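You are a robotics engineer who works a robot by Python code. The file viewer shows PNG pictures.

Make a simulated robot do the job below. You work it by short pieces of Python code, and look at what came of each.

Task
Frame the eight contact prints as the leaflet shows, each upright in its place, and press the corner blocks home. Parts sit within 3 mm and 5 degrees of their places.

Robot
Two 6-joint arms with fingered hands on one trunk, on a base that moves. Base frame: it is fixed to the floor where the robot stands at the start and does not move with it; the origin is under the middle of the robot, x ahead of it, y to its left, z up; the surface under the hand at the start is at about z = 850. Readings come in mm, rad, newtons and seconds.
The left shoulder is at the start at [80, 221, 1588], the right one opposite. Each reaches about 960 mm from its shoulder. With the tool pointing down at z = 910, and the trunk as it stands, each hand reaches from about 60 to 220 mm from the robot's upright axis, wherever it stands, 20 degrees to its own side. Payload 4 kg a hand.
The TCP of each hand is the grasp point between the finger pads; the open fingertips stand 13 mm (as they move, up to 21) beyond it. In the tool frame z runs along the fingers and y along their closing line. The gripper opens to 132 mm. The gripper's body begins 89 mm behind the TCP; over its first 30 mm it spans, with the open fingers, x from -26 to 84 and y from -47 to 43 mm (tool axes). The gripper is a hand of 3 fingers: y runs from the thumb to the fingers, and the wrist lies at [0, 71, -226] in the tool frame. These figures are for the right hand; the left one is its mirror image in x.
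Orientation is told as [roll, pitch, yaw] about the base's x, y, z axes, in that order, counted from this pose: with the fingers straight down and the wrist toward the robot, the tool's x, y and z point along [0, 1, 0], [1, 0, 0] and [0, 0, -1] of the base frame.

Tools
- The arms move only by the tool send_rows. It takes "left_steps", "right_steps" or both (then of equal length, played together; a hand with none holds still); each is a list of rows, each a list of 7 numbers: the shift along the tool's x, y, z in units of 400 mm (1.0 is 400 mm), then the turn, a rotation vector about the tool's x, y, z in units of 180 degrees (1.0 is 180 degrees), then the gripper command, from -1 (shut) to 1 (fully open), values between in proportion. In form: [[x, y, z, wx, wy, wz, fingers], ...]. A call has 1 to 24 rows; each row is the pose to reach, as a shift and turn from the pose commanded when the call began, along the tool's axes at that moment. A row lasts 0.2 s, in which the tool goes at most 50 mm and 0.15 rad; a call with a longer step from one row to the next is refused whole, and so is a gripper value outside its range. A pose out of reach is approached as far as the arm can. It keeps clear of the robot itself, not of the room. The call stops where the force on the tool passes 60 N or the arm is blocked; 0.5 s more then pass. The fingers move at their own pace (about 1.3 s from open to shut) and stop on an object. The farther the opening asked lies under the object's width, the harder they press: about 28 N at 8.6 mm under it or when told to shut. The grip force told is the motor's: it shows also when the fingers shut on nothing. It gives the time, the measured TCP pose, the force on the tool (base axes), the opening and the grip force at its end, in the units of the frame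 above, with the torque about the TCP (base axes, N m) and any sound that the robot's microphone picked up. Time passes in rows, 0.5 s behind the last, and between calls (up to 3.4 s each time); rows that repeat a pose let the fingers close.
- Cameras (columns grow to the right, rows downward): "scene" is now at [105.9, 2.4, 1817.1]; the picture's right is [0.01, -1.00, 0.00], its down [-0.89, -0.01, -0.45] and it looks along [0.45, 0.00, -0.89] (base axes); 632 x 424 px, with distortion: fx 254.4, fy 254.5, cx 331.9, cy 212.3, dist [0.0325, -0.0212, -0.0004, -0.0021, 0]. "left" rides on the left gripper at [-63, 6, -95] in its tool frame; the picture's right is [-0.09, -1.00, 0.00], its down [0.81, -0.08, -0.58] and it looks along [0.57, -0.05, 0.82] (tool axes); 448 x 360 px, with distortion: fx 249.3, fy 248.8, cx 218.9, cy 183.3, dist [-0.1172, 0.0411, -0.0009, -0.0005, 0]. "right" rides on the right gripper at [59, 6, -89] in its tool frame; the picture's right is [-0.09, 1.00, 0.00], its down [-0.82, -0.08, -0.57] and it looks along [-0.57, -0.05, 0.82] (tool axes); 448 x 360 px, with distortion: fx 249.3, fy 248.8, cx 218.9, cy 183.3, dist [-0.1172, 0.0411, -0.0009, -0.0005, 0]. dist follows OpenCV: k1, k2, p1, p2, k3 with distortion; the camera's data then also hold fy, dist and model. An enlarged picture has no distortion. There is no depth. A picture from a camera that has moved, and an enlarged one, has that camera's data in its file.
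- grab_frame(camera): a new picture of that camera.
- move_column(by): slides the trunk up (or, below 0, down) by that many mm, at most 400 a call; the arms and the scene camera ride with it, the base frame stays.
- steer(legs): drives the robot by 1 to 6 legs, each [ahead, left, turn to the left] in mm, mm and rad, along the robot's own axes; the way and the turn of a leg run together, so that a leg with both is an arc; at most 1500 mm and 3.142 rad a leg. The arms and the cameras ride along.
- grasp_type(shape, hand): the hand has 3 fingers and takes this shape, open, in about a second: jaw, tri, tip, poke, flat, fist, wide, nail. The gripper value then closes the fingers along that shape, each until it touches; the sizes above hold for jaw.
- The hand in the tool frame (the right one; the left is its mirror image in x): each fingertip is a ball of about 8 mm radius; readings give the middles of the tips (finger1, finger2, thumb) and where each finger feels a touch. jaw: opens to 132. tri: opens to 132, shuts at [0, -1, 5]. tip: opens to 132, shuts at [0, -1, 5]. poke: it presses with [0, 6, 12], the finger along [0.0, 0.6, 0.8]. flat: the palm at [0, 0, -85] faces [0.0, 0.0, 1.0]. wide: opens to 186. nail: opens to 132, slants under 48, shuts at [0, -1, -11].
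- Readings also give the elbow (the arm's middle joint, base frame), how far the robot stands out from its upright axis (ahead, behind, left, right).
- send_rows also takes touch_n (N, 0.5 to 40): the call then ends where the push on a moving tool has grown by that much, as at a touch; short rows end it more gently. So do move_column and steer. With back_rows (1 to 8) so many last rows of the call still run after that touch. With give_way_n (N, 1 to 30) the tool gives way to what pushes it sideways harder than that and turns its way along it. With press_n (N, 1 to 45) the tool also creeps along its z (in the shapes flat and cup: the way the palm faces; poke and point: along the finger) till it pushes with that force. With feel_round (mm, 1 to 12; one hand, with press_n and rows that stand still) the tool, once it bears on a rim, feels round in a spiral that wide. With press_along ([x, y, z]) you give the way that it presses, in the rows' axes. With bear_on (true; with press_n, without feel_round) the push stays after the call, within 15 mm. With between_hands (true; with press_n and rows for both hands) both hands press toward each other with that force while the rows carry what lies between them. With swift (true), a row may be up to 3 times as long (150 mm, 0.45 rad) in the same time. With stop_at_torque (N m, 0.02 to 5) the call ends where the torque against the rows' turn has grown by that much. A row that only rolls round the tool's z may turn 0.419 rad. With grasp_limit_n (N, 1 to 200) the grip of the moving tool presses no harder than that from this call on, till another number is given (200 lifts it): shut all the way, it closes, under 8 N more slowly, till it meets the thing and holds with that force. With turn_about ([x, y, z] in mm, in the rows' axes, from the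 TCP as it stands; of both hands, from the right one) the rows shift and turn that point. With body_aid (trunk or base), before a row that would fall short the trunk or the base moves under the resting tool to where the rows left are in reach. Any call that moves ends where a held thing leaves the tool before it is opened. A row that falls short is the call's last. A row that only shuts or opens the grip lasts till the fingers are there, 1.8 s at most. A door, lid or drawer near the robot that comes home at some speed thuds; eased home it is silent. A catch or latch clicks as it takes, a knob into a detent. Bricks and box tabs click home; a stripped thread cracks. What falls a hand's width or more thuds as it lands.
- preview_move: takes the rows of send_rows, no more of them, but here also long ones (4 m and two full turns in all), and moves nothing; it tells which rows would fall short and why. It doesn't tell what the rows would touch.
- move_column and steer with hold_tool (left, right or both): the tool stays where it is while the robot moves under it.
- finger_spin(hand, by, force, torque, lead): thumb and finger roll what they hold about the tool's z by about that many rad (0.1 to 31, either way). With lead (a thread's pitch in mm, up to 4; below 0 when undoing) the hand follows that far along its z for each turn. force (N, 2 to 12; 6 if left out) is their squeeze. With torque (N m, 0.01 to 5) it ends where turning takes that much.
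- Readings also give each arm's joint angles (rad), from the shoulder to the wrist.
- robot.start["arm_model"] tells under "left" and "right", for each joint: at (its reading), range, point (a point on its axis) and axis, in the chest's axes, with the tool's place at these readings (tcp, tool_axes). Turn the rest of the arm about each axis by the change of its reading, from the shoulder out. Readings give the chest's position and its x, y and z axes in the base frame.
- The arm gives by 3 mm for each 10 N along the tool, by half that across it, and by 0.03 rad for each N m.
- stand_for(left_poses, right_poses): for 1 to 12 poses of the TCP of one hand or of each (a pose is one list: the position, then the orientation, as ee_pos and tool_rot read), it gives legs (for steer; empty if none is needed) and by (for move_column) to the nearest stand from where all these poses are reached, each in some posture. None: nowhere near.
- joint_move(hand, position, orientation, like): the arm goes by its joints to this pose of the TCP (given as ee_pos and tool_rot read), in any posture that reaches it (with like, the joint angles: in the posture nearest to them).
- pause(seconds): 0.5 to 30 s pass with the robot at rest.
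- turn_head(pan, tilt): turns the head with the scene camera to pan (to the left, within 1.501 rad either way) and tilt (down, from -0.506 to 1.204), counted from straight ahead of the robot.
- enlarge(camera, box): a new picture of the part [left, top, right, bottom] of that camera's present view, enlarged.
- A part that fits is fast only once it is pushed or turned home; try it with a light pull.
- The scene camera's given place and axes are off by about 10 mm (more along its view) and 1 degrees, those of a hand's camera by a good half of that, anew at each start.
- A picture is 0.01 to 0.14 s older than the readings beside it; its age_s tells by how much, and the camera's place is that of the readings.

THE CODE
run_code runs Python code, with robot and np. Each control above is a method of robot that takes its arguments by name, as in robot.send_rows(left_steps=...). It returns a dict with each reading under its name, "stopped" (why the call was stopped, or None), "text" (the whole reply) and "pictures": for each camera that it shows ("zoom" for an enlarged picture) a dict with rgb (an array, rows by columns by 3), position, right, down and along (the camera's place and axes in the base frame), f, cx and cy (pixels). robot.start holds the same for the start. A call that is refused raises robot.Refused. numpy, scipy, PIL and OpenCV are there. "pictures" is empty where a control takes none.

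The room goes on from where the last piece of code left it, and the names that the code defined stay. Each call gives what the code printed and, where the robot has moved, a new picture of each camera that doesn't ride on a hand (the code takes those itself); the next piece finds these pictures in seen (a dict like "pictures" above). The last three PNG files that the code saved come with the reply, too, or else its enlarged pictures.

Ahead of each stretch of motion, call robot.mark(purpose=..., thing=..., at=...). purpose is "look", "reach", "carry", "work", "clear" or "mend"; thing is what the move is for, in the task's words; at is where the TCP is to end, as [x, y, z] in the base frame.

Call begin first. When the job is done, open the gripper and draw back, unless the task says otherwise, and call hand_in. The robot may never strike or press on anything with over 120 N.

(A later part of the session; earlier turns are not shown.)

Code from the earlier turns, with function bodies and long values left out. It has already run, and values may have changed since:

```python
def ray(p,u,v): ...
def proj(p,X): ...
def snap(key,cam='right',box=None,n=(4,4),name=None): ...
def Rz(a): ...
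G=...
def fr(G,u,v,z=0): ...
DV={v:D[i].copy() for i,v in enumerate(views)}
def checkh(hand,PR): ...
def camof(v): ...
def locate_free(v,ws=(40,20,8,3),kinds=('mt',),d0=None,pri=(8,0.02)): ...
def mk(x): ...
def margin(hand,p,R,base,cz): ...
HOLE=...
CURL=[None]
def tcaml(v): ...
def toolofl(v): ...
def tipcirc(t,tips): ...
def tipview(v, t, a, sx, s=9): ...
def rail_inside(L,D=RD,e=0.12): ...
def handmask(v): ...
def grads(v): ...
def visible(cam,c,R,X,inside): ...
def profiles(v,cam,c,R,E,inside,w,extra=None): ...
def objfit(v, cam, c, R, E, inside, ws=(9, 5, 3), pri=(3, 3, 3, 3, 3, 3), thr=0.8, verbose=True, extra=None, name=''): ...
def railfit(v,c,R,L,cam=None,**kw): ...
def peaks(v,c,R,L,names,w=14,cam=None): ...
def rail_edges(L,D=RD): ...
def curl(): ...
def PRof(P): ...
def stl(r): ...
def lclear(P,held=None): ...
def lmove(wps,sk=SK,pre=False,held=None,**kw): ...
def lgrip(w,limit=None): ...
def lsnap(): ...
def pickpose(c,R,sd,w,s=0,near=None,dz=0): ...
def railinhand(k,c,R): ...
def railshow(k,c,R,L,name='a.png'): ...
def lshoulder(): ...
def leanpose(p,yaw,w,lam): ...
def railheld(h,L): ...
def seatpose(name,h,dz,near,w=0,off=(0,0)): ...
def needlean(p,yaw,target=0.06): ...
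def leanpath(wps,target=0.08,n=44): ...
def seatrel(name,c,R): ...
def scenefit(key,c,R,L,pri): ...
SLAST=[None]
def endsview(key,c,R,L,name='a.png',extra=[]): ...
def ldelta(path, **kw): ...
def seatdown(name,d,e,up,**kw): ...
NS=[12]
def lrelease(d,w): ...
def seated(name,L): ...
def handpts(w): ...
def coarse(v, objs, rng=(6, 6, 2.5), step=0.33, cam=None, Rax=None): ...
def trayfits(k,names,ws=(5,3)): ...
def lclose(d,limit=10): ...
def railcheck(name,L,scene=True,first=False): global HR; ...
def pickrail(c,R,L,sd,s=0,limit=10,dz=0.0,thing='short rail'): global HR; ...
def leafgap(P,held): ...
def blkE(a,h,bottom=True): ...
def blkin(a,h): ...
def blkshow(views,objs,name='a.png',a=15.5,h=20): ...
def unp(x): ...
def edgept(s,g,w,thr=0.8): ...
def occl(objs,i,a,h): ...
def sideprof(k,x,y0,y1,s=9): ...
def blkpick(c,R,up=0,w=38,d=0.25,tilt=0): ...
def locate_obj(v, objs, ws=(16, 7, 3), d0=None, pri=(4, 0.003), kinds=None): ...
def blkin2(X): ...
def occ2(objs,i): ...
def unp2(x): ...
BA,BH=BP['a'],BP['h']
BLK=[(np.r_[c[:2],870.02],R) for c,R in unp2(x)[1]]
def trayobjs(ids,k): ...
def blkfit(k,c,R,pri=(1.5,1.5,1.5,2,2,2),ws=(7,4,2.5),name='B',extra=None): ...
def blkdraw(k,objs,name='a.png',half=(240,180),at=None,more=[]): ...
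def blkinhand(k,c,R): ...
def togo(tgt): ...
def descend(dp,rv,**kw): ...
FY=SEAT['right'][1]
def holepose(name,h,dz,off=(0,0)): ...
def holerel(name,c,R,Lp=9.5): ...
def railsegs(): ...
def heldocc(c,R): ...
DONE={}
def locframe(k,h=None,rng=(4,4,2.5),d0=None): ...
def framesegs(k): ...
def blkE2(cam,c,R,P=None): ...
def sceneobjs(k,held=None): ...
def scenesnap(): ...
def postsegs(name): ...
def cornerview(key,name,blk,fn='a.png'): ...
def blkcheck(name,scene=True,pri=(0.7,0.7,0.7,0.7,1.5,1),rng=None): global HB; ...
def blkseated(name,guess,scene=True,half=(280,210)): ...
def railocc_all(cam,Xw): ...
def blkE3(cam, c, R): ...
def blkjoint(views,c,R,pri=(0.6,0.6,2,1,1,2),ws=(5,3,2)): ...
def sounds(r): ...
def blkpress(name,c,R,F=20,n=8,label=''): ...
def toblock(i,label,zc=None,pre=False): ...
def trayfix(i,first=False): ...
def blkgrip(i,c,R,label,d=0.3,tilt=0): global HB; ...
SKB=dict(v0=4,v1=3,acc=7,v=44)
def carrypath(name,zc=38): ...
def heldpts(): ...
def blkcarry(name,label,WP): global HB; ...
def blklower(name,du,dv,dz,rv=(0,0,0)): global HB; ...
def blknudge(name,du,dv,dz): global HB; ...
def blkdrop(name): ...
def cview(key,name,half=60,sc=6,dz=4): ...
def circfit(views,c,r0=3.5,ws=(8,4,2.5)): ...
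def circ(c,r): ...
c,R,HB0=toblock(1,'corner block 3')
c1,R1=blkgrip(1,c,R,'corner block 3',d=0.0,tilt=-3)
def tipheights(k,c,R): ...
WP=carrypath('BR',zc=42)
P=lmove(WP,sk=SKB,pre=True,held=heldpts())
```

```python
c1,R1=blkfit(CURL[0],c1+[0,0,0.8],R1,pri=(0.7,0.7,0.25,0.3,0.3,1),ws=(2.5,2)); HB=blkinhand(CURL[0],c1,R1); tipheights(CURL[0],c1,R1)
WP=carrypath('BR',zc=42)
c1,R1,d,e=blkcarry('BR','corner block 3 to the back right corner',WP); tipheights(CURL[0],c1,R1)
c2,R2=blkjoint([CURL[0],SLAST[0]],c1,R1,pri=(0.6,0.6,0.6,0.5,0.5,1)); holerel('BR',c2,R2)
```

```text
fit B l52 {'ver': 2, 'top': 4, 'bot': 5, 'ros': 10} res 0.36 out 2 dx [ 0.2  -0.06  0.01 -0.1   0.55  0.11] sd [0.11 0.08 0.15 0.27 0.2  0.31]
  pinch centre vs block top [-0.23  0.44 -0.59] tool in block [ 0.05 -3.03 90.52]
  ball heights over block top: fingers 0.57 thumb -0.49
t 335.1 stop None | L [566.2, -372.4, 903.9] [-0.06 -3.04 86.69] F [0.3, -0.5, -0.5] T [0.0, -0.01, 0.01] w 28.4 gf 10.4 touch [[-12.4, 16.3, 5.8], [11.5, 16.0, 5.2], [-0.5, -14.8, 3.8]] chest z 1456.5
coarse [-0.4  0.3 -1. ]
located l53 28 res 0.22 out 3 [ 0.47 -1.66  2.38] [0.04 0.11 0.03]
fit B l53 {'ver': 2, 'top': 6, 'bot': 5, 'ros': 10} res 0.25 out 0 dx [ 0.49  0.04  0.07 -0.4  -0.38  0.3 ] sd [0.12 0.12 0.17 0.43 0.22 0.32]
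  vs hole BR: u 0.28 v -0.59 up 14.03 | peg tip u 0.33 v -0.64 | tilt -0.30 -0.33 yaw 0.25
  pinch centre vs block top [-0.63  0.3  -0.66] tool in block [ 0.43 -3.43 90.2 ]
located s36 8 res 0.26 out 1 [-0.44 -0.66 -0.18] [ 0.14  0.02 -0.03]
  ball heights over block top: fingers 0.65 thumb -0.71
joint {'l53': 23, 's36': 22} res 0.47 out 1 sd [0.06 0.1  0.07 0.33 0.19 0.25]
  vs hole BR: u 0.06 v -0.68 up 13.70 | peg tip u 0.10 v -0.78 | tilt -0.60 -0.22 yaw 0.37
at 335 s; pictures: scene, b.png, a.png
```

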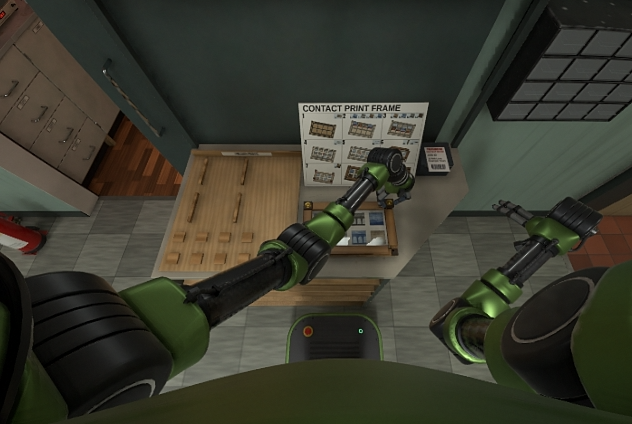

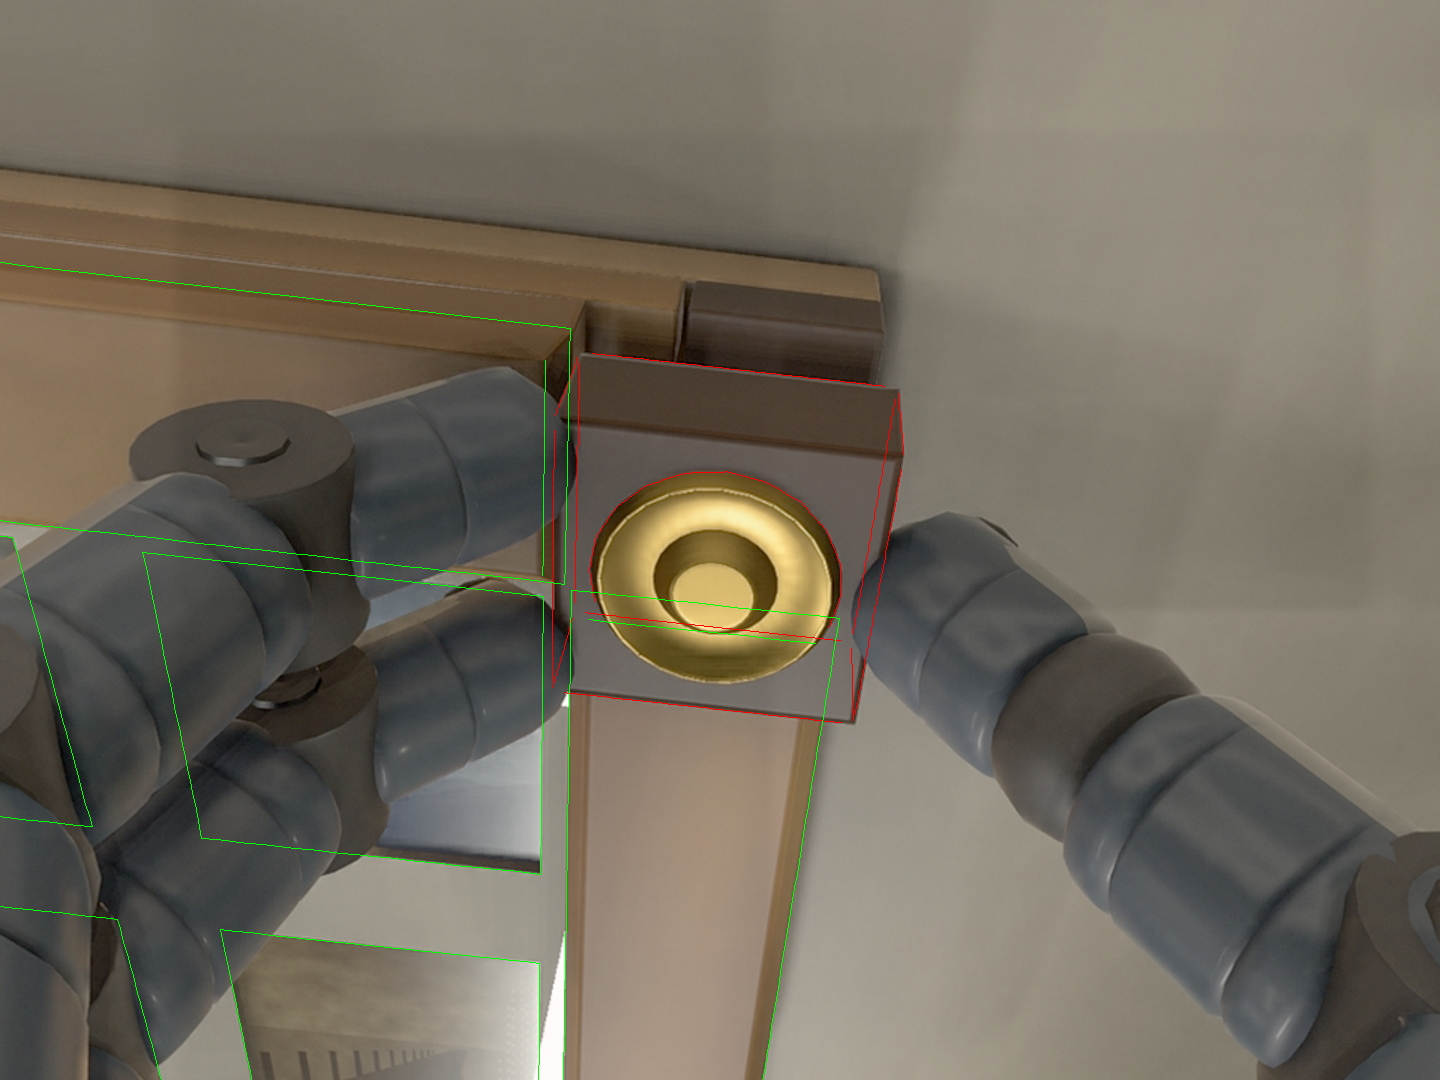

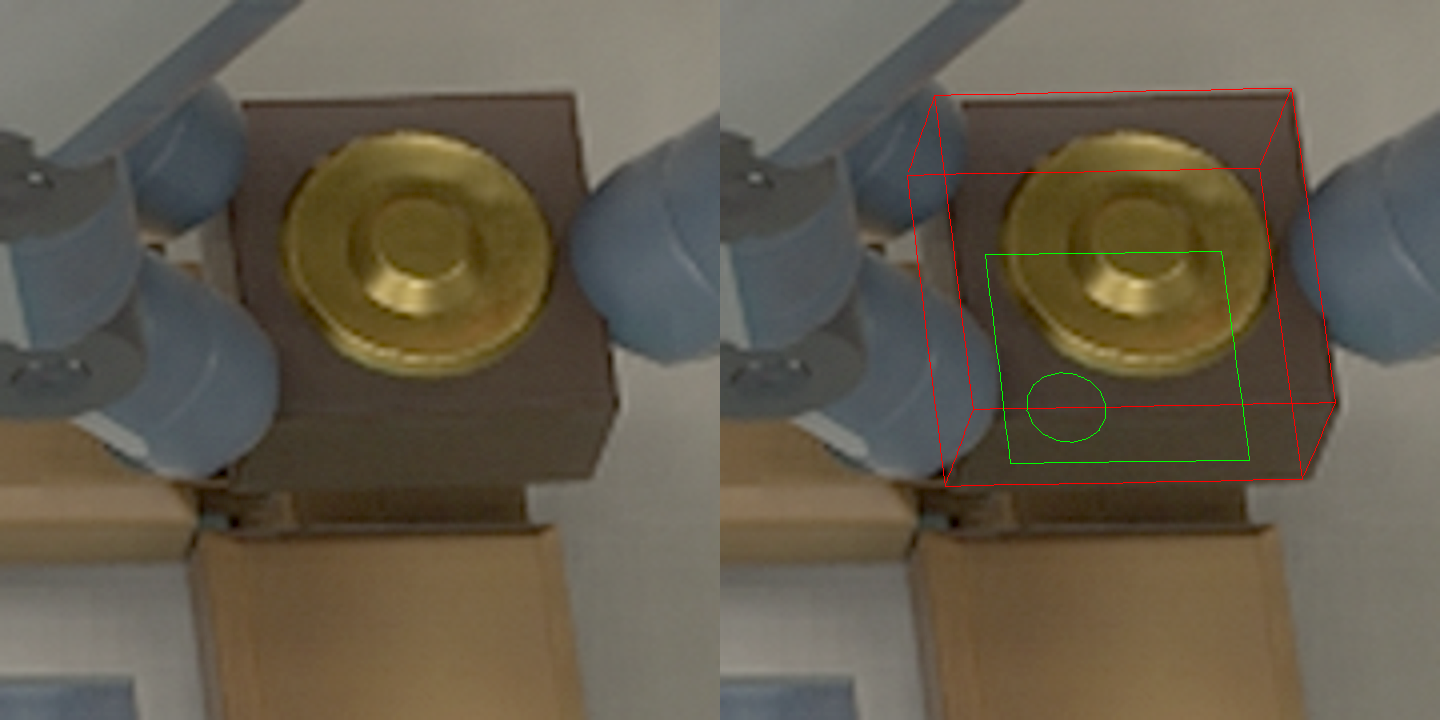

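```python
c1,R1=blklower('BR',-0.3,0.95,6.8)
```

```text
t 336.6 stop None | L [566.1, -371.0, 897.6] [-0.06 -2.98 86.57] F [0.6, 0.2, -0.2] T [0.01, 0.01, -0.01] w 27.8 gf 9.9 touch [[-11.9, 14.9, 4.9], [11.2, 14.3, 5.6], [0.1, -16.0, 3.7]] chest z 1456.5
coarse [ 0.6 -1.3  1. ]
located l54 26 res 0.25 out 2 [-0.23 -0.55  1.68] [ 0.06  0.07 -0.  ]
fit B l54 {'ver': 2, 'top': 6, 'bot': 5, 'ros': 10} res 0.14 out 0 dx [ 0.09 -0.47  0.02  0.55 -0.1   0.76] sd [0.12 0.11 0.17 0.38 0.22 0.3 ]
  vs hole BR: u 0.62 v 0.12 up 8.24 | peg tip u 0.70 v 0.16 | tilt 0.23 -0.45 yaw 1.04
  pinch centre vs block top [-0.68  0.91 -0.69] tool in block [ 0.53 -2.88 89.43]
located s37 9 res 0.45 out 0 [-1.56 -1.7   1.17] [ 0.28 -0.04 -0.17]
joint {'l54': 23, 's37': 21} res 0.62 out 6 sd [0.07 0.1  0.09 0.35 0.19 0.27]
  vs hole BR: u 0.39 v 0.13 up 7.90 | peg tip u 0.44 v 0.20 | tilt 0.41 -0.32 yaw 0.92
at 337 s; pictures: scene, b.png, a.png
```

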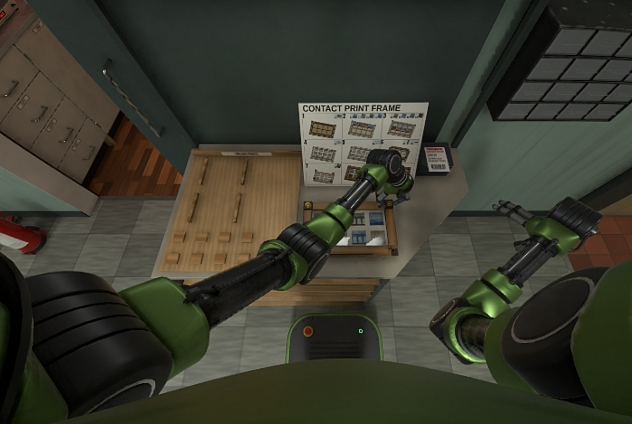

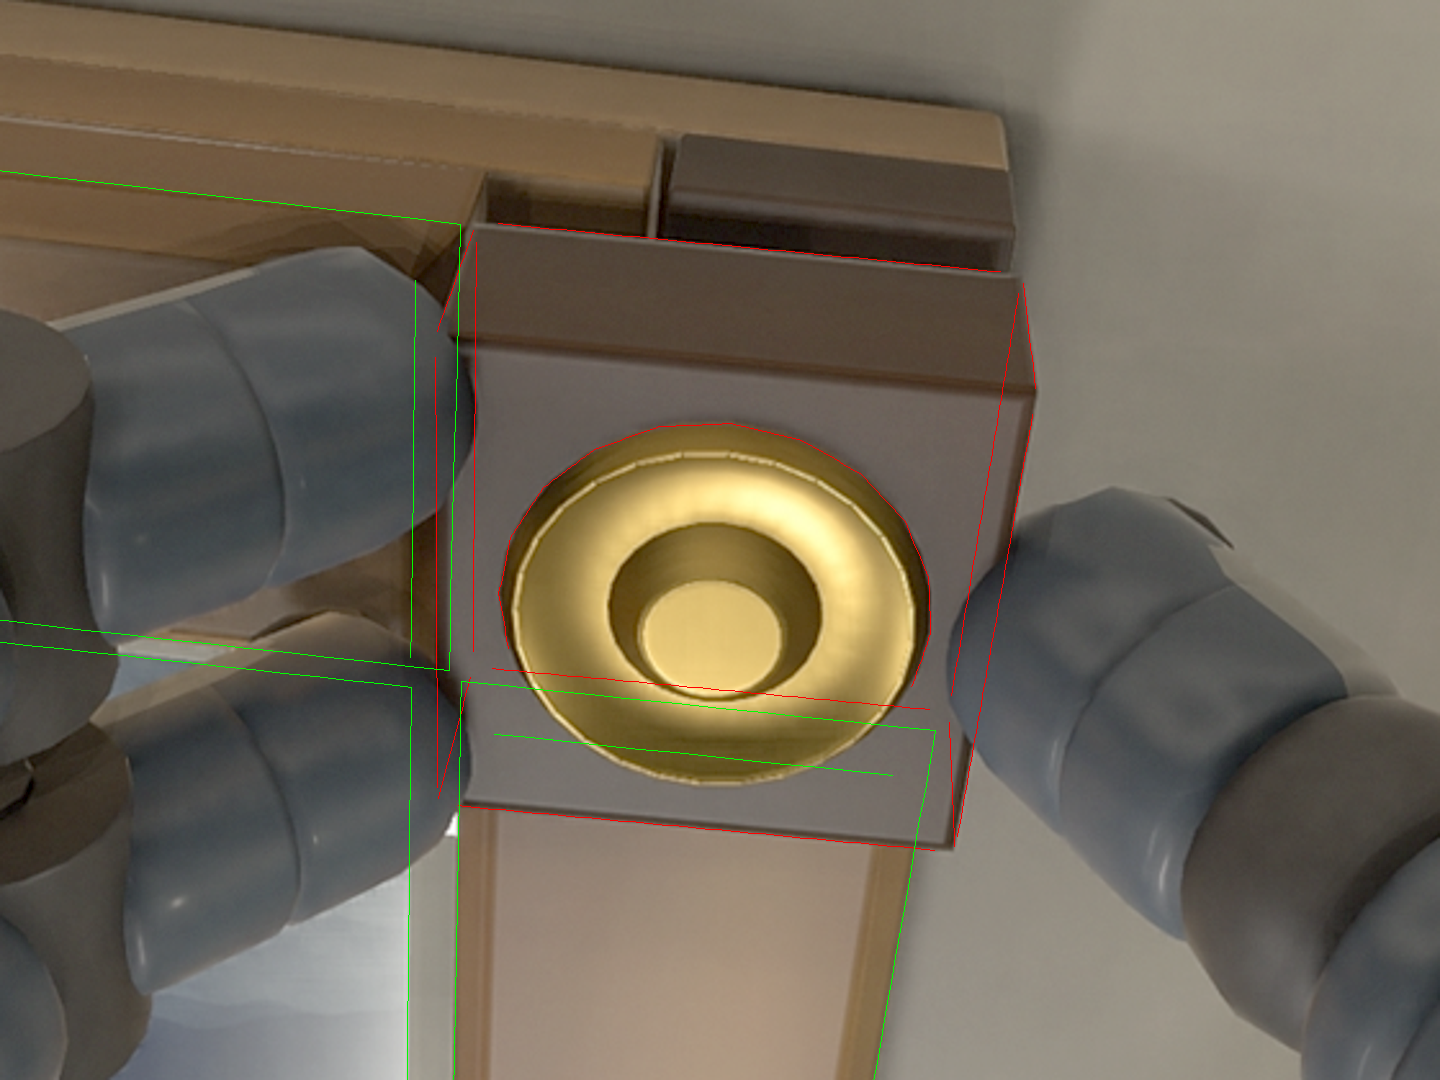

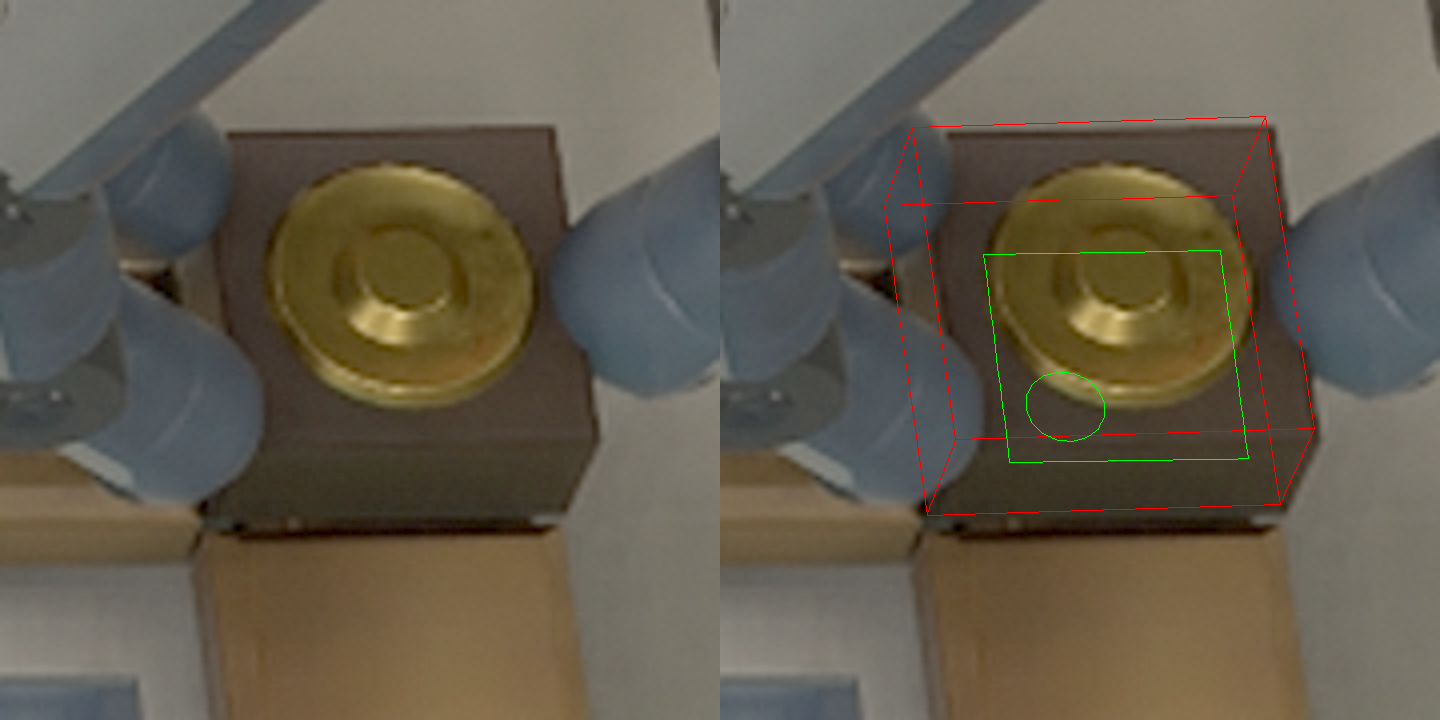

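```python
DV['s37']=DV['s36'].copy()
def scenesnap():
    key='s%d'%NS[0]; NS[0]+=1; p=robot.grab_frame(camera='scene')['pictures']['scene']; uv=proj(p,[fr(G,a,b,880) for a in(-120,130) for b in(-185,185)])
    snap(key,'scene',box=[uv[:,0].min(),uv[:,1].min(),uv[:,0].max(),uv[:,1].max()],n=(2,2))
    locate_free(key,ws=(25,8,3,2),kinds=('mt','po'),d0=DV.get(SLAST[0]),pri=(2.5,0.003)); locate_obj(key,sceneobjs(key),ws=(2.5,2),d0=DV[key],pri=(2.5,0.003)); SLAST[0]=key; return key
c1,R1=blknudge('BR',-0.7,0.05,1.3)
```

```text
t 337.4 stop None | L [566.3, -371.4, 895.7] [-0.06 -2.98 86.57] F [1.3, 0.3, 0.2] T [0.0, -0.01, 0.0] w 27.8 gf 10.3 touch [[-11.8, 15.7, 4.9], [10.5, 15.1, 4.9], [0.3, -15.4, 3.7]] chest z 1456.5
coarse [0.2 1.1 0.5]
located l55 25 res 0.3 out 3 [-0.08 -1.61  1.63] [-0.    0.1   0.07]
fit B l55 {'ver': 2, 'top': 6, 'bot': 5, 'ros': 10} res 0.1 out 0 dx [ 0.07  0.03 -0.03  0.22 -0.3  -0.07] sd [0.12 0.11 0.17 0.38 0.21 0.3 ]
  vs hole BR: u -0.05 v 0.05 up 6.45 | peg tip u 0.07 v 0.14 | tilt 0.49 -0.75 yaw 0.93
  pinch centre vs block top [-0.68  0.94 -0.66] tool in block [ 0.82 -2.66 89.48]
located s38 8 res 0.21 out 2 [-0.4   0.12 -0.5 ] [ 0.08  0.02 -0.03]
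located s38 100 res 0.7 out 10 [-0.69  0.36 -0.25] [0.05 0.01 0.02]
joint {'l55': 23, 's38': 21} res 0.37 out 3 sd [0.06 0.09 0.07 0.33 0.18 0.25]
  vs hole BR: u -0.24 v 0.13 up 6.14 | peg tip u -0.13 v 0.25 | tilt 0.70 -0.68 yaw 0.68
at 337 s; pictures: scene, a.png
```

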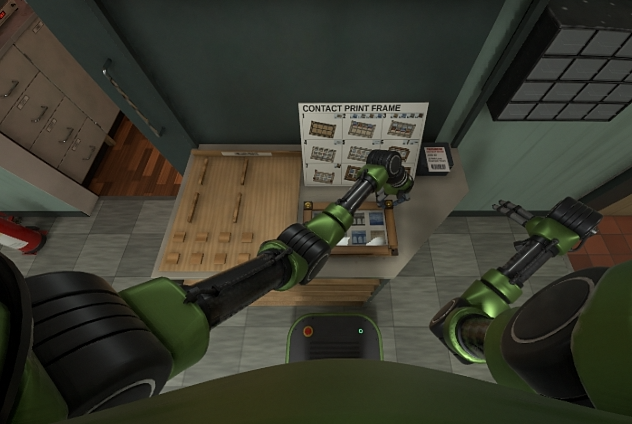

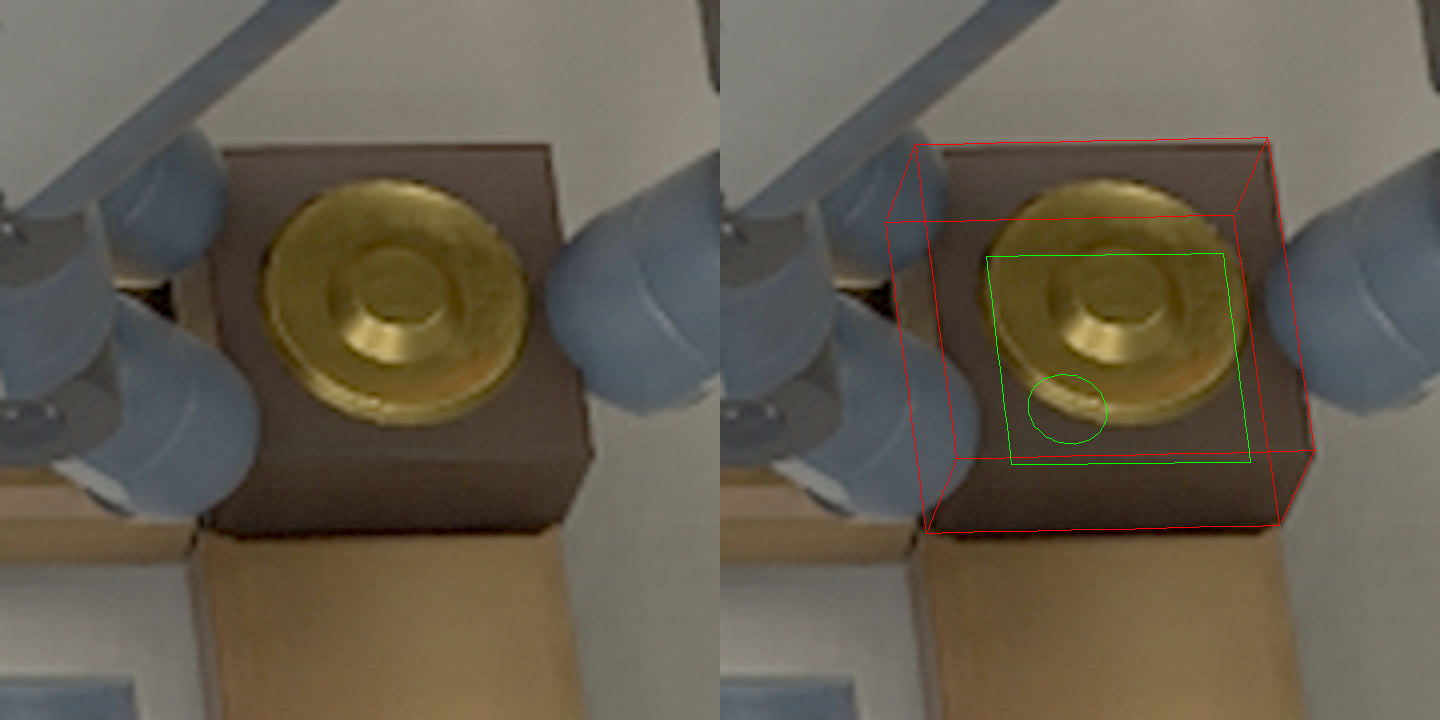

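```python
c1,R1=blkdrop('BR')
```

```text
t 338.6 stop None | L [566.4, -371.4, 895.6] [-0.06 -2.98 86.57] F [-0.4, -0.3, -0.2] T [0.0, 0.01, 0.0] w 34.3 gf 0.1 touch None chest z 1456.5
located l56 28 res 0.47 out 2 [-0.06 -1.58  1.68] [-0.01  0.12  0.07]
located s39 8 res 0.21 out 2 [-0.37  0.16 -0.55] [ 0.08  0.01 -0.02]
located s39 103 res 0.72 out 11 [-0.87  0.28 -0.23] [0.07 0.   0.02]
joint {'l56': 31, 's39': 20} res 0.46 out 0 sd [0.07 0.09 0.07 0.37 0.22 0.21]
  vs hole BR: u 0.32 v 0.38 up 0.93 | peg tip u 0.50 v 0.41 | tilt 0.20 -1.07 yaw 0.33
  pinch centre vs block top [-0.73  0.55  4.77] tool in block [ 1.18 -2.93 90.07]
at 339 s; pictures: scene, b.png, a.png
```

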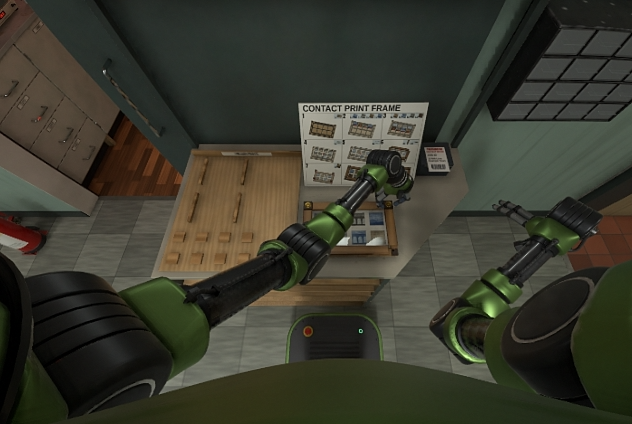

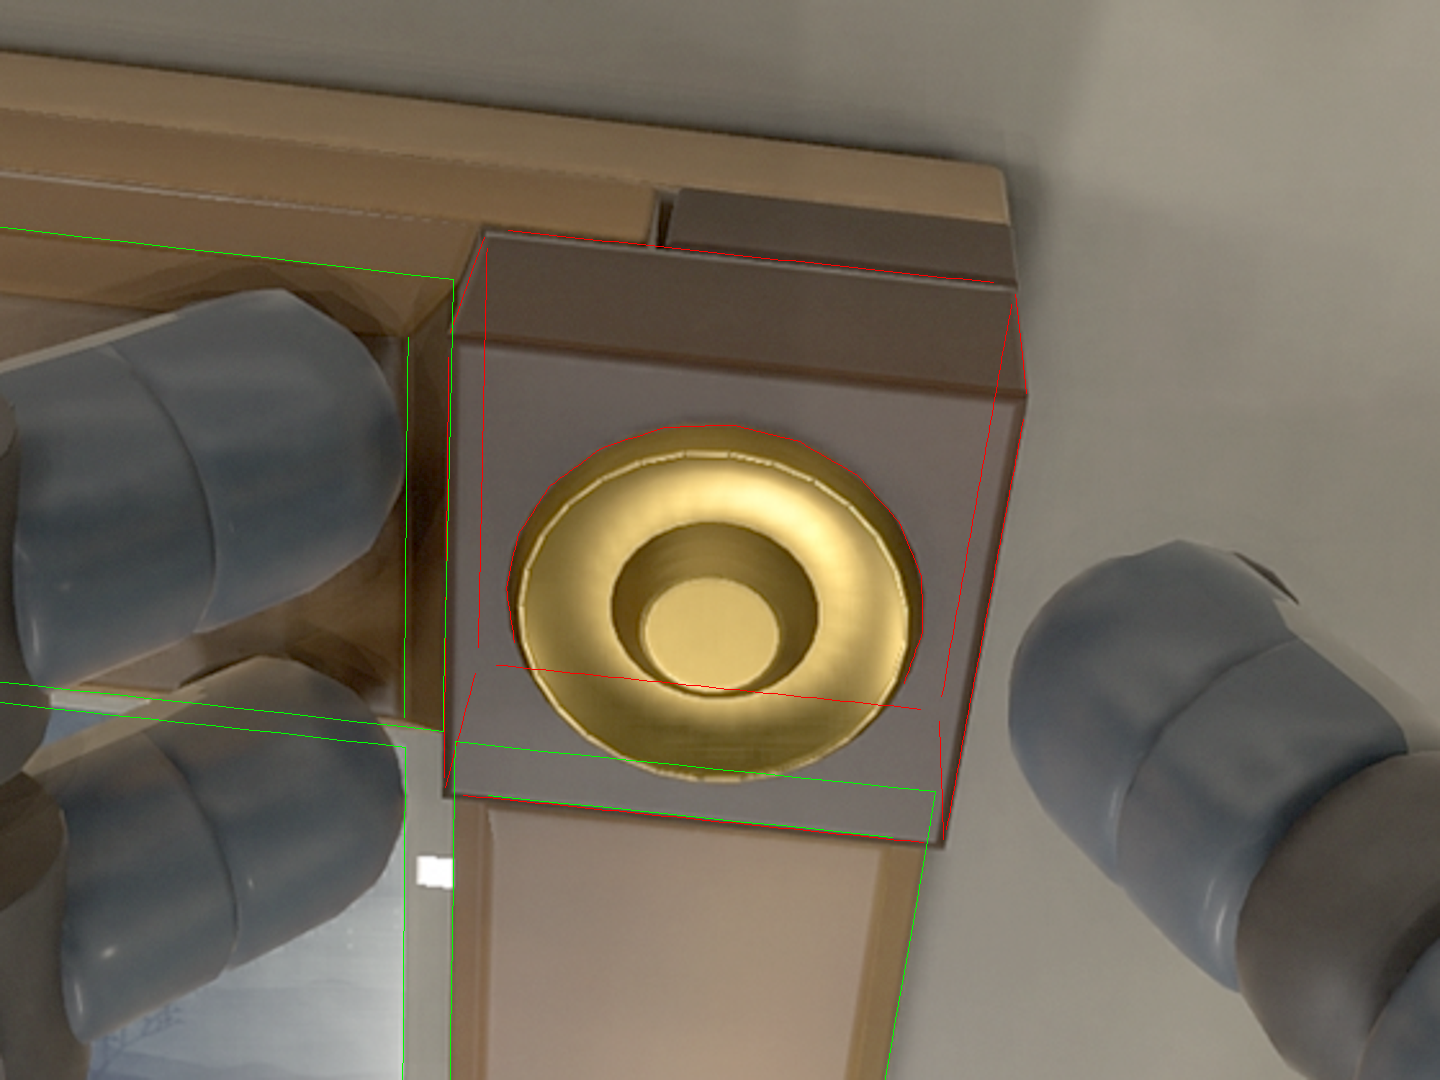

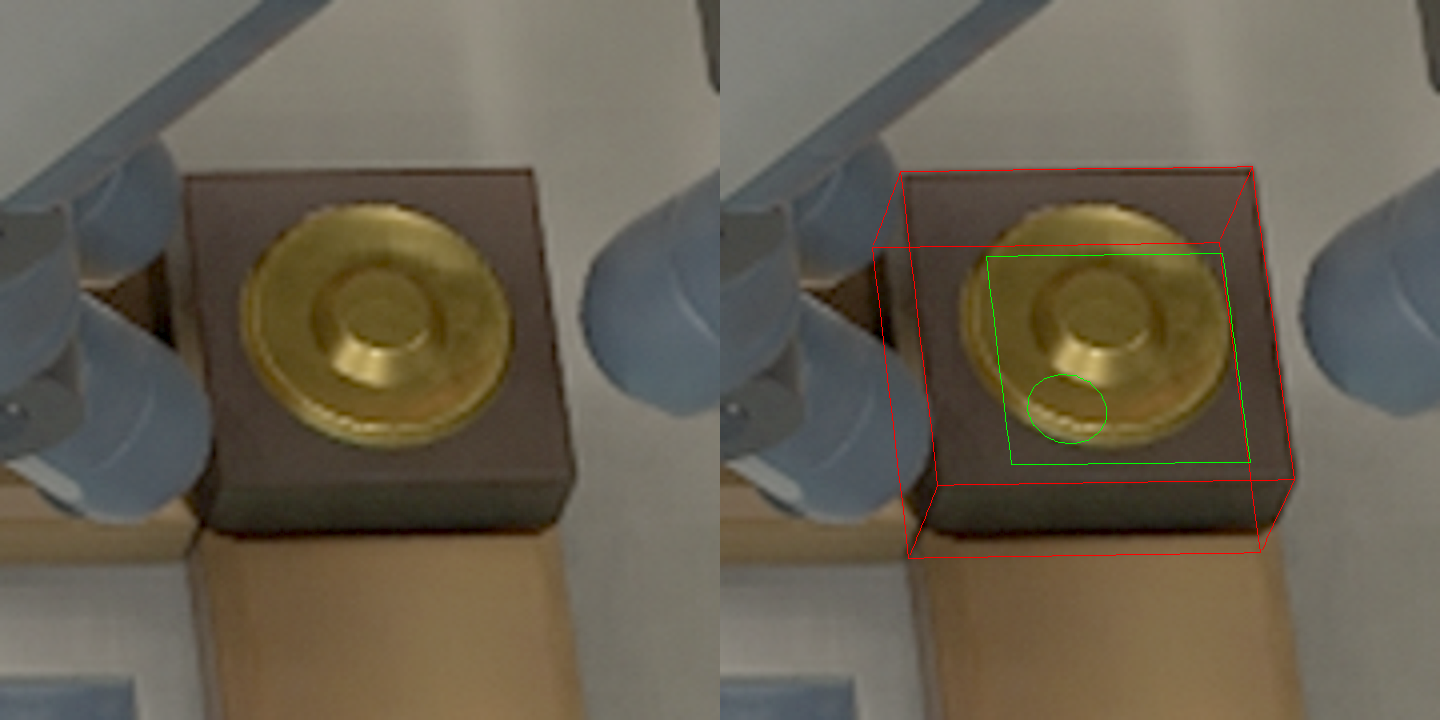

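```python
r=blkpress('BR',c1,Rz(FY),label='corner block 3'); DONE['BR']=(HOLE['BR']+[0,0,1.1],Rz(FY))
k0=CURL[0]; k=lsnap(); locframe(k,None,rng=(2,2,2),d0=DV[k0])
_bp=blkpick
def toblock(i,label,zc=None,pre=False,tilt=0):
    c0=curl(); c0[2]-=4; hv=blkpick(*BLK[i],up=27,d=0.5,tilt=tilt); D=np.linalg.norm(hv[:2]-c0[:2]); zc=zc or (926 if D<200 else 934)
    w1=np.array(c0); w1[2]+=20; w1[6]=0
    f1=min(0.35,45/D); w2=np.r_[c0[:2]+f1*(hv[:2]-c0[:2]),zc,c0[3:6]+f1*(hv[3:6]-c0[3:6]),24]
    f2=1-min(0.25,30/D); w3=np.r_[c0[:2]+f2*(hv[:2]-c0[:2]),zc-6,hv[3:]]
    WP=[c0,w1,w2,w3,hv]
    if pre: P=lmove(WP,pre=True); print(np.round(P[:,[0,1,2,6]])); return
    robot.mark(purpose='reach',thing=label,at=[float(a) for a in hv[:3]]); lmove(WP); return trayfix(i,first=True)
toblock(2,'corner block 4',pre=True,tilt=-3)
```

```text
t 341.2 stop None | L [565.5, -372.6, 907.4] [-0.06 -2.98 86.57] F [0.8, -0.5, 0.0] T [0.0, 0.0, -0.01] w 0.0 gf 27.8 touch None chest z 1456.5
[[-11.8, 1.4, 2.1], [11.7, 1.0, 2.7], [0.0, 1.2, 0.6]]
t 343.2 stop None | L [566.3, -370.0, 896.8] [ 0.   -2.81 86.57] F [-5.4, 6.1, 18.7] T [0.03, 0.08, -0.03] w 0.0 gf 28.2 touch None chest z 1457.0
    ['heard: snap']
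[[-11.4, 0.3, 1.7], [11.8, -0.2, 2.7], [0.0, 1.2, 0.6]] ['heard: snap']
coarse [-0.   0.3  1. ]
located l57 24 res 0.24 out 3 [-0.09 -1.88  0.71] [0.01 0.08 0.03]
[16] step 42.6 0.004 
 margin [0.83, 0.78, 0.7, 0.62, 0.55, 0.49, 0.44, 0.39, 0.33, 0.28, 0.22, 0.15, 0.09, 0.07, 0.05, 0.05] 
 clear [1, 16, 27, 34, 34, 33, 32, 32, 31, 30, 25, 25, 21, 15, 10, 9] 
 q [ 0.24 -0.26  0.    2.11  0.68 -1.96  1.53] every row is in reach
[[ 567. -369.  901.    0.]
 [ 566. -365.  915.    2.]
 [ 558. -344.  926.   14.]
 [ 546. -313.  933.   24.]
 [ 531. -273.  933.   26.]
 [ 515. -234.  932.   28.]
 [ 500. -194.  932.   29.]
 [ 485. -154.  931.   31.]
 [ 470. -114.  931.   32.]
 [ 455.  -74.  930.   34.]
 [ 439.  -34.  929.   35.]
 [ 425.    4.  929.   37.]
 [ 414.   33.  928.   38.]
 [ 406.   53.  922.   38.]
 [ 402.   64.  916.   38.]
 [ 401.   67.  915.   38.]]
at 343 s; pictures: scene, 2894_zoom.png, 2895_zoom.png, 2896_zoom.png
```

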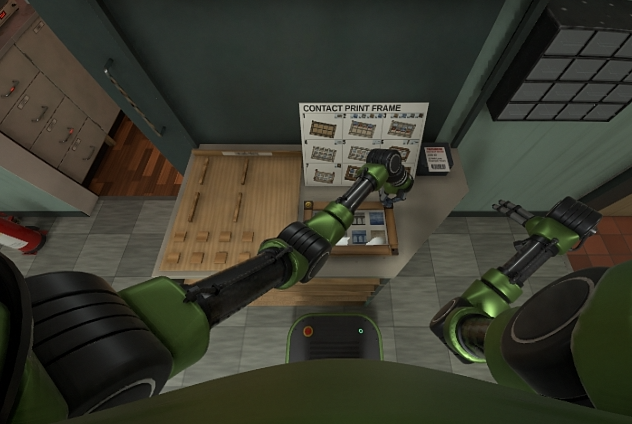

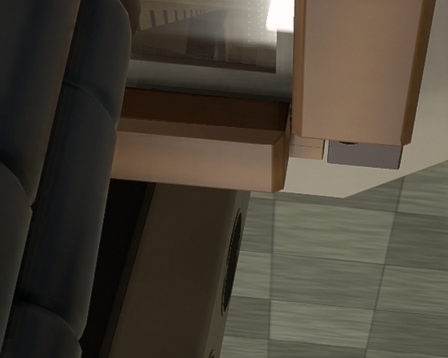

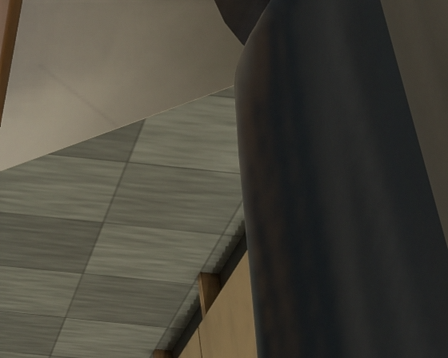

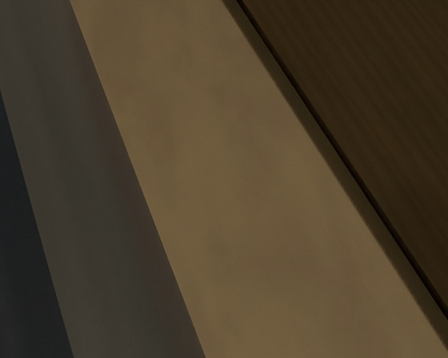

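```python
c,R,HB0=toblock(2,'corner block 4',tilt=-3); dp,rv=togo(blkpick(c,R,d=0.0,tilt=-3))
```

```text
t 346.8 stop None | L [398.9, 67.6, 910.7] [-0.4  -2.98 84.45] F [0.7, -0.1, 0.1] T [-0.01, 0.01, 0.01] w 36.6 gf 0.1 touch None chest z 1456.6
coarse [-0.7 -1.4  0. ]
located l58 35 res 0.59 out 3 [-0.36 -0.89  0.63] [-0.05 -0.05 -0.16]
fit B l58 {'top': 15, 'ver': 2, 'bot': 5, 'ros': 13} res 0.43 out 1 dx [-0.01 -0.01  0.06  0.    0.17  0.72] sd [0.11 0.06 0.17 0.26 0.21 0.2 ]
  pinch centre vs block top [-0.96  0.73 23.22] tool in block [-0.52 -2.91 89.4 ]
to go [  0.8   -0.81 -23.23] [0.12 0.34 0.62]
at 347 s; pictures: scene, a.png
```

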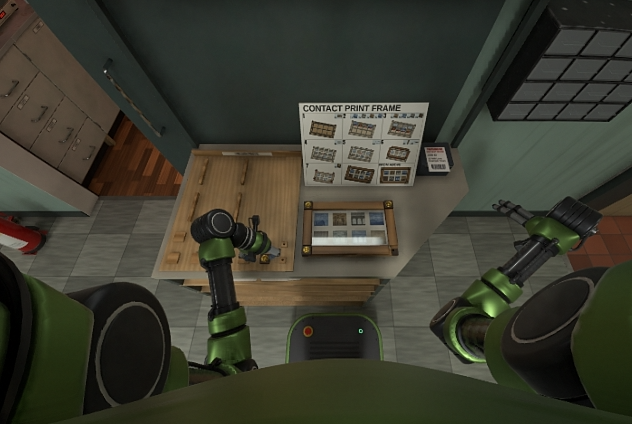

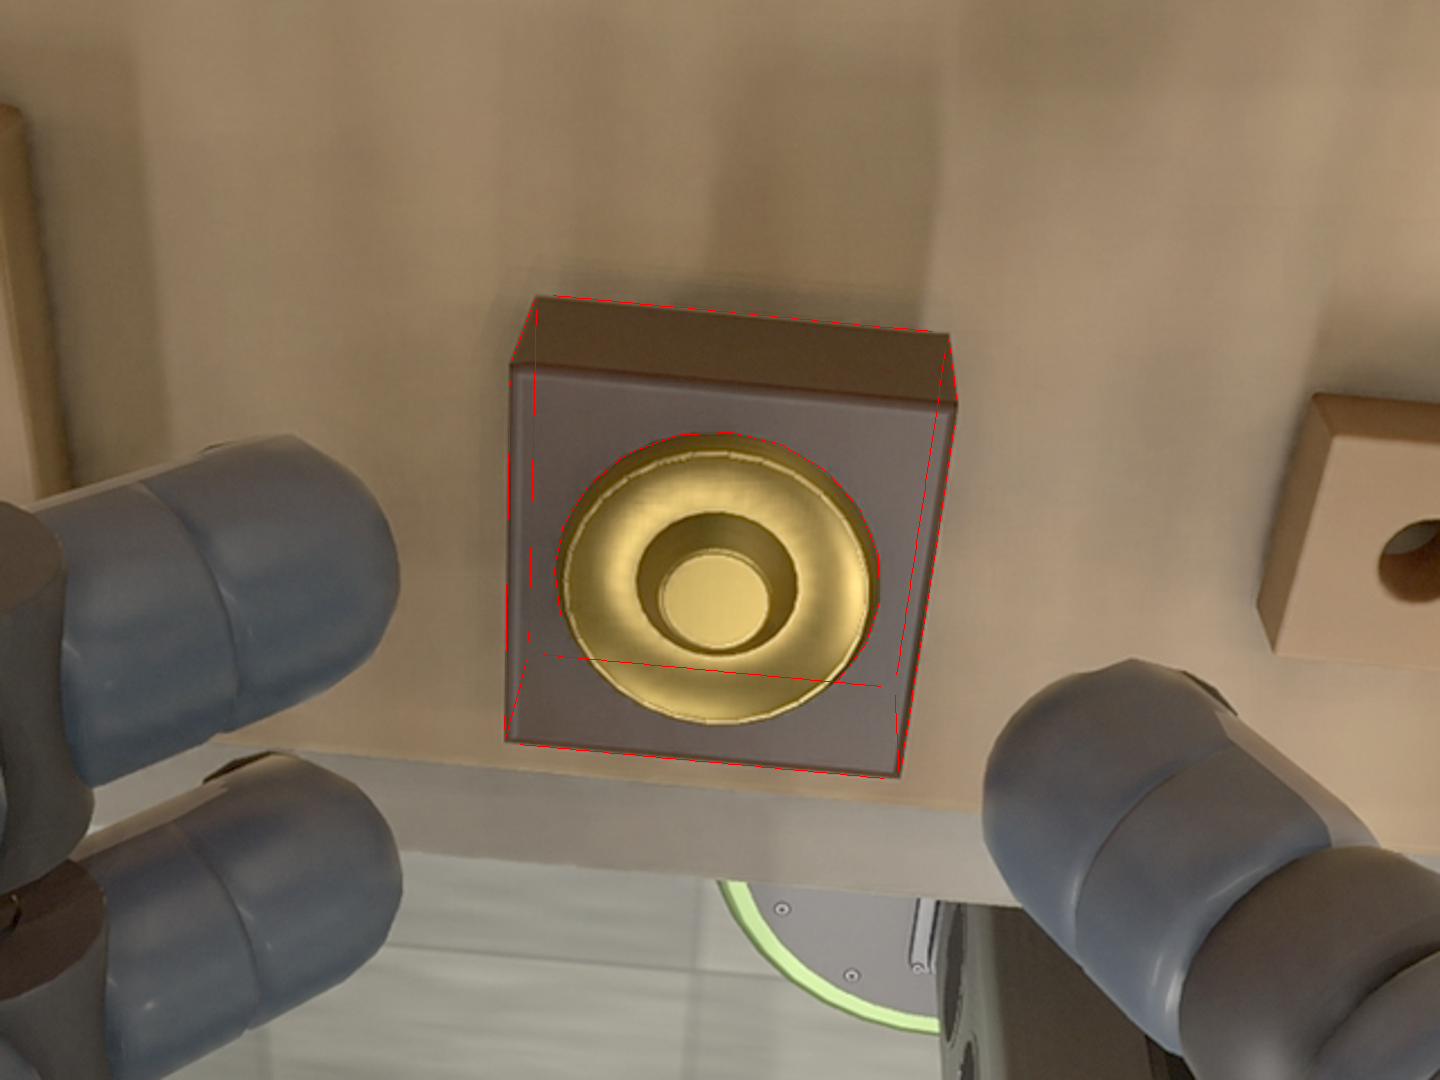

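```python
c1,R1=blkgrip(2,c,R,'corner block 4',d=0.0,tilt=-3); tipheights(CURL[0],c1,R1)
WP=carrypath('FR',zc=44); P=lmove(WP,sk=SKB,pre=True,held=heldpts()); print(np.round(P[:,:3]-[0,0,WP[0][2]],1))
```

```text
to go [  0.8   -0.81 -23.23] [0.12 0.34 0.62]
t 349.3 stop None | L [400.2, 66.7, 886.6] [ 0.17 -3.15 84.8 ] F [0.1, 0.8, 0.4] T [-0.02, 0.03, -0.04] w 26.6 gf 9.8 touch [[-11.9, 16.5, 5.4], [11.9, 15.5, 5.0], [-0.3, -15.0, 3.9]] chest z 1456.6
coarse [-0.2  0.1 -1.5]
located l59 21 res 0.78 out 3 [-0.45 -0.88  1.89] [-0.02 -0.02 -0.01]
fit B l59 {'top': 5, 'ver': 1, 'bot': 5, 'ros': 10} res 0.5 out 1 dx [-0.54 -0.08 -0.59 -0.03  0.74  0.29] sd [0.15 0.12 0.2  0.37 0.23 0.33]
  pinch centre vs block top [ 0.3  -0.13 -0.59] tool in block [-0.78 -3.11 89.75]
  ball heights over block top: fingers 0.60 thumb -0.52
[17] step 43.6 0.002 
 margin [0.11, 0.09, 0.06, 0.08, 0.15, 0.23, 0.32, 0.39, 0.45, 0.5, 0.55, 0.59, 0.58, 0.57, 0.56, 0.56, 0.57] 
 clear [-28, -17, 0, 12, 12, 22, 18, 18, 18, 18, 17, 17, 17, 11, 3, -5, -8] 
 q [-0.89  0.23  0.    1.55  0.4  -1.27  2.43] every row is in reach
[[ 400.6   67.1    4. ]
 [ 400.6   67.    14.9]
 [ 400.6   61.6   31.7]
 [ 400.5   41.4   43.9]
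 [ 400.3    9.7   43.8]
 [ 400.1  -28.9   43.6]
 [ 399.9  -72.5   43.3]
 [ 399.7 -116.2   43.1]
 [ 399.4 -159.8   42.9]
 [ 399.2 -203.4   42.7]
 [ 399.  -247.    42.4]
 [ 398.8 -284.6   42.2]
 [ 398.6 -315.4   42. ]
 [ 398.5 -338.3   36.4]
 [ 398.5 -352.8   27.8]
 [ 398.4 -358.7   20.1]
 [ 398.4 -359.7   17.3]]
at 349 s; pictures: scene, a.png
```

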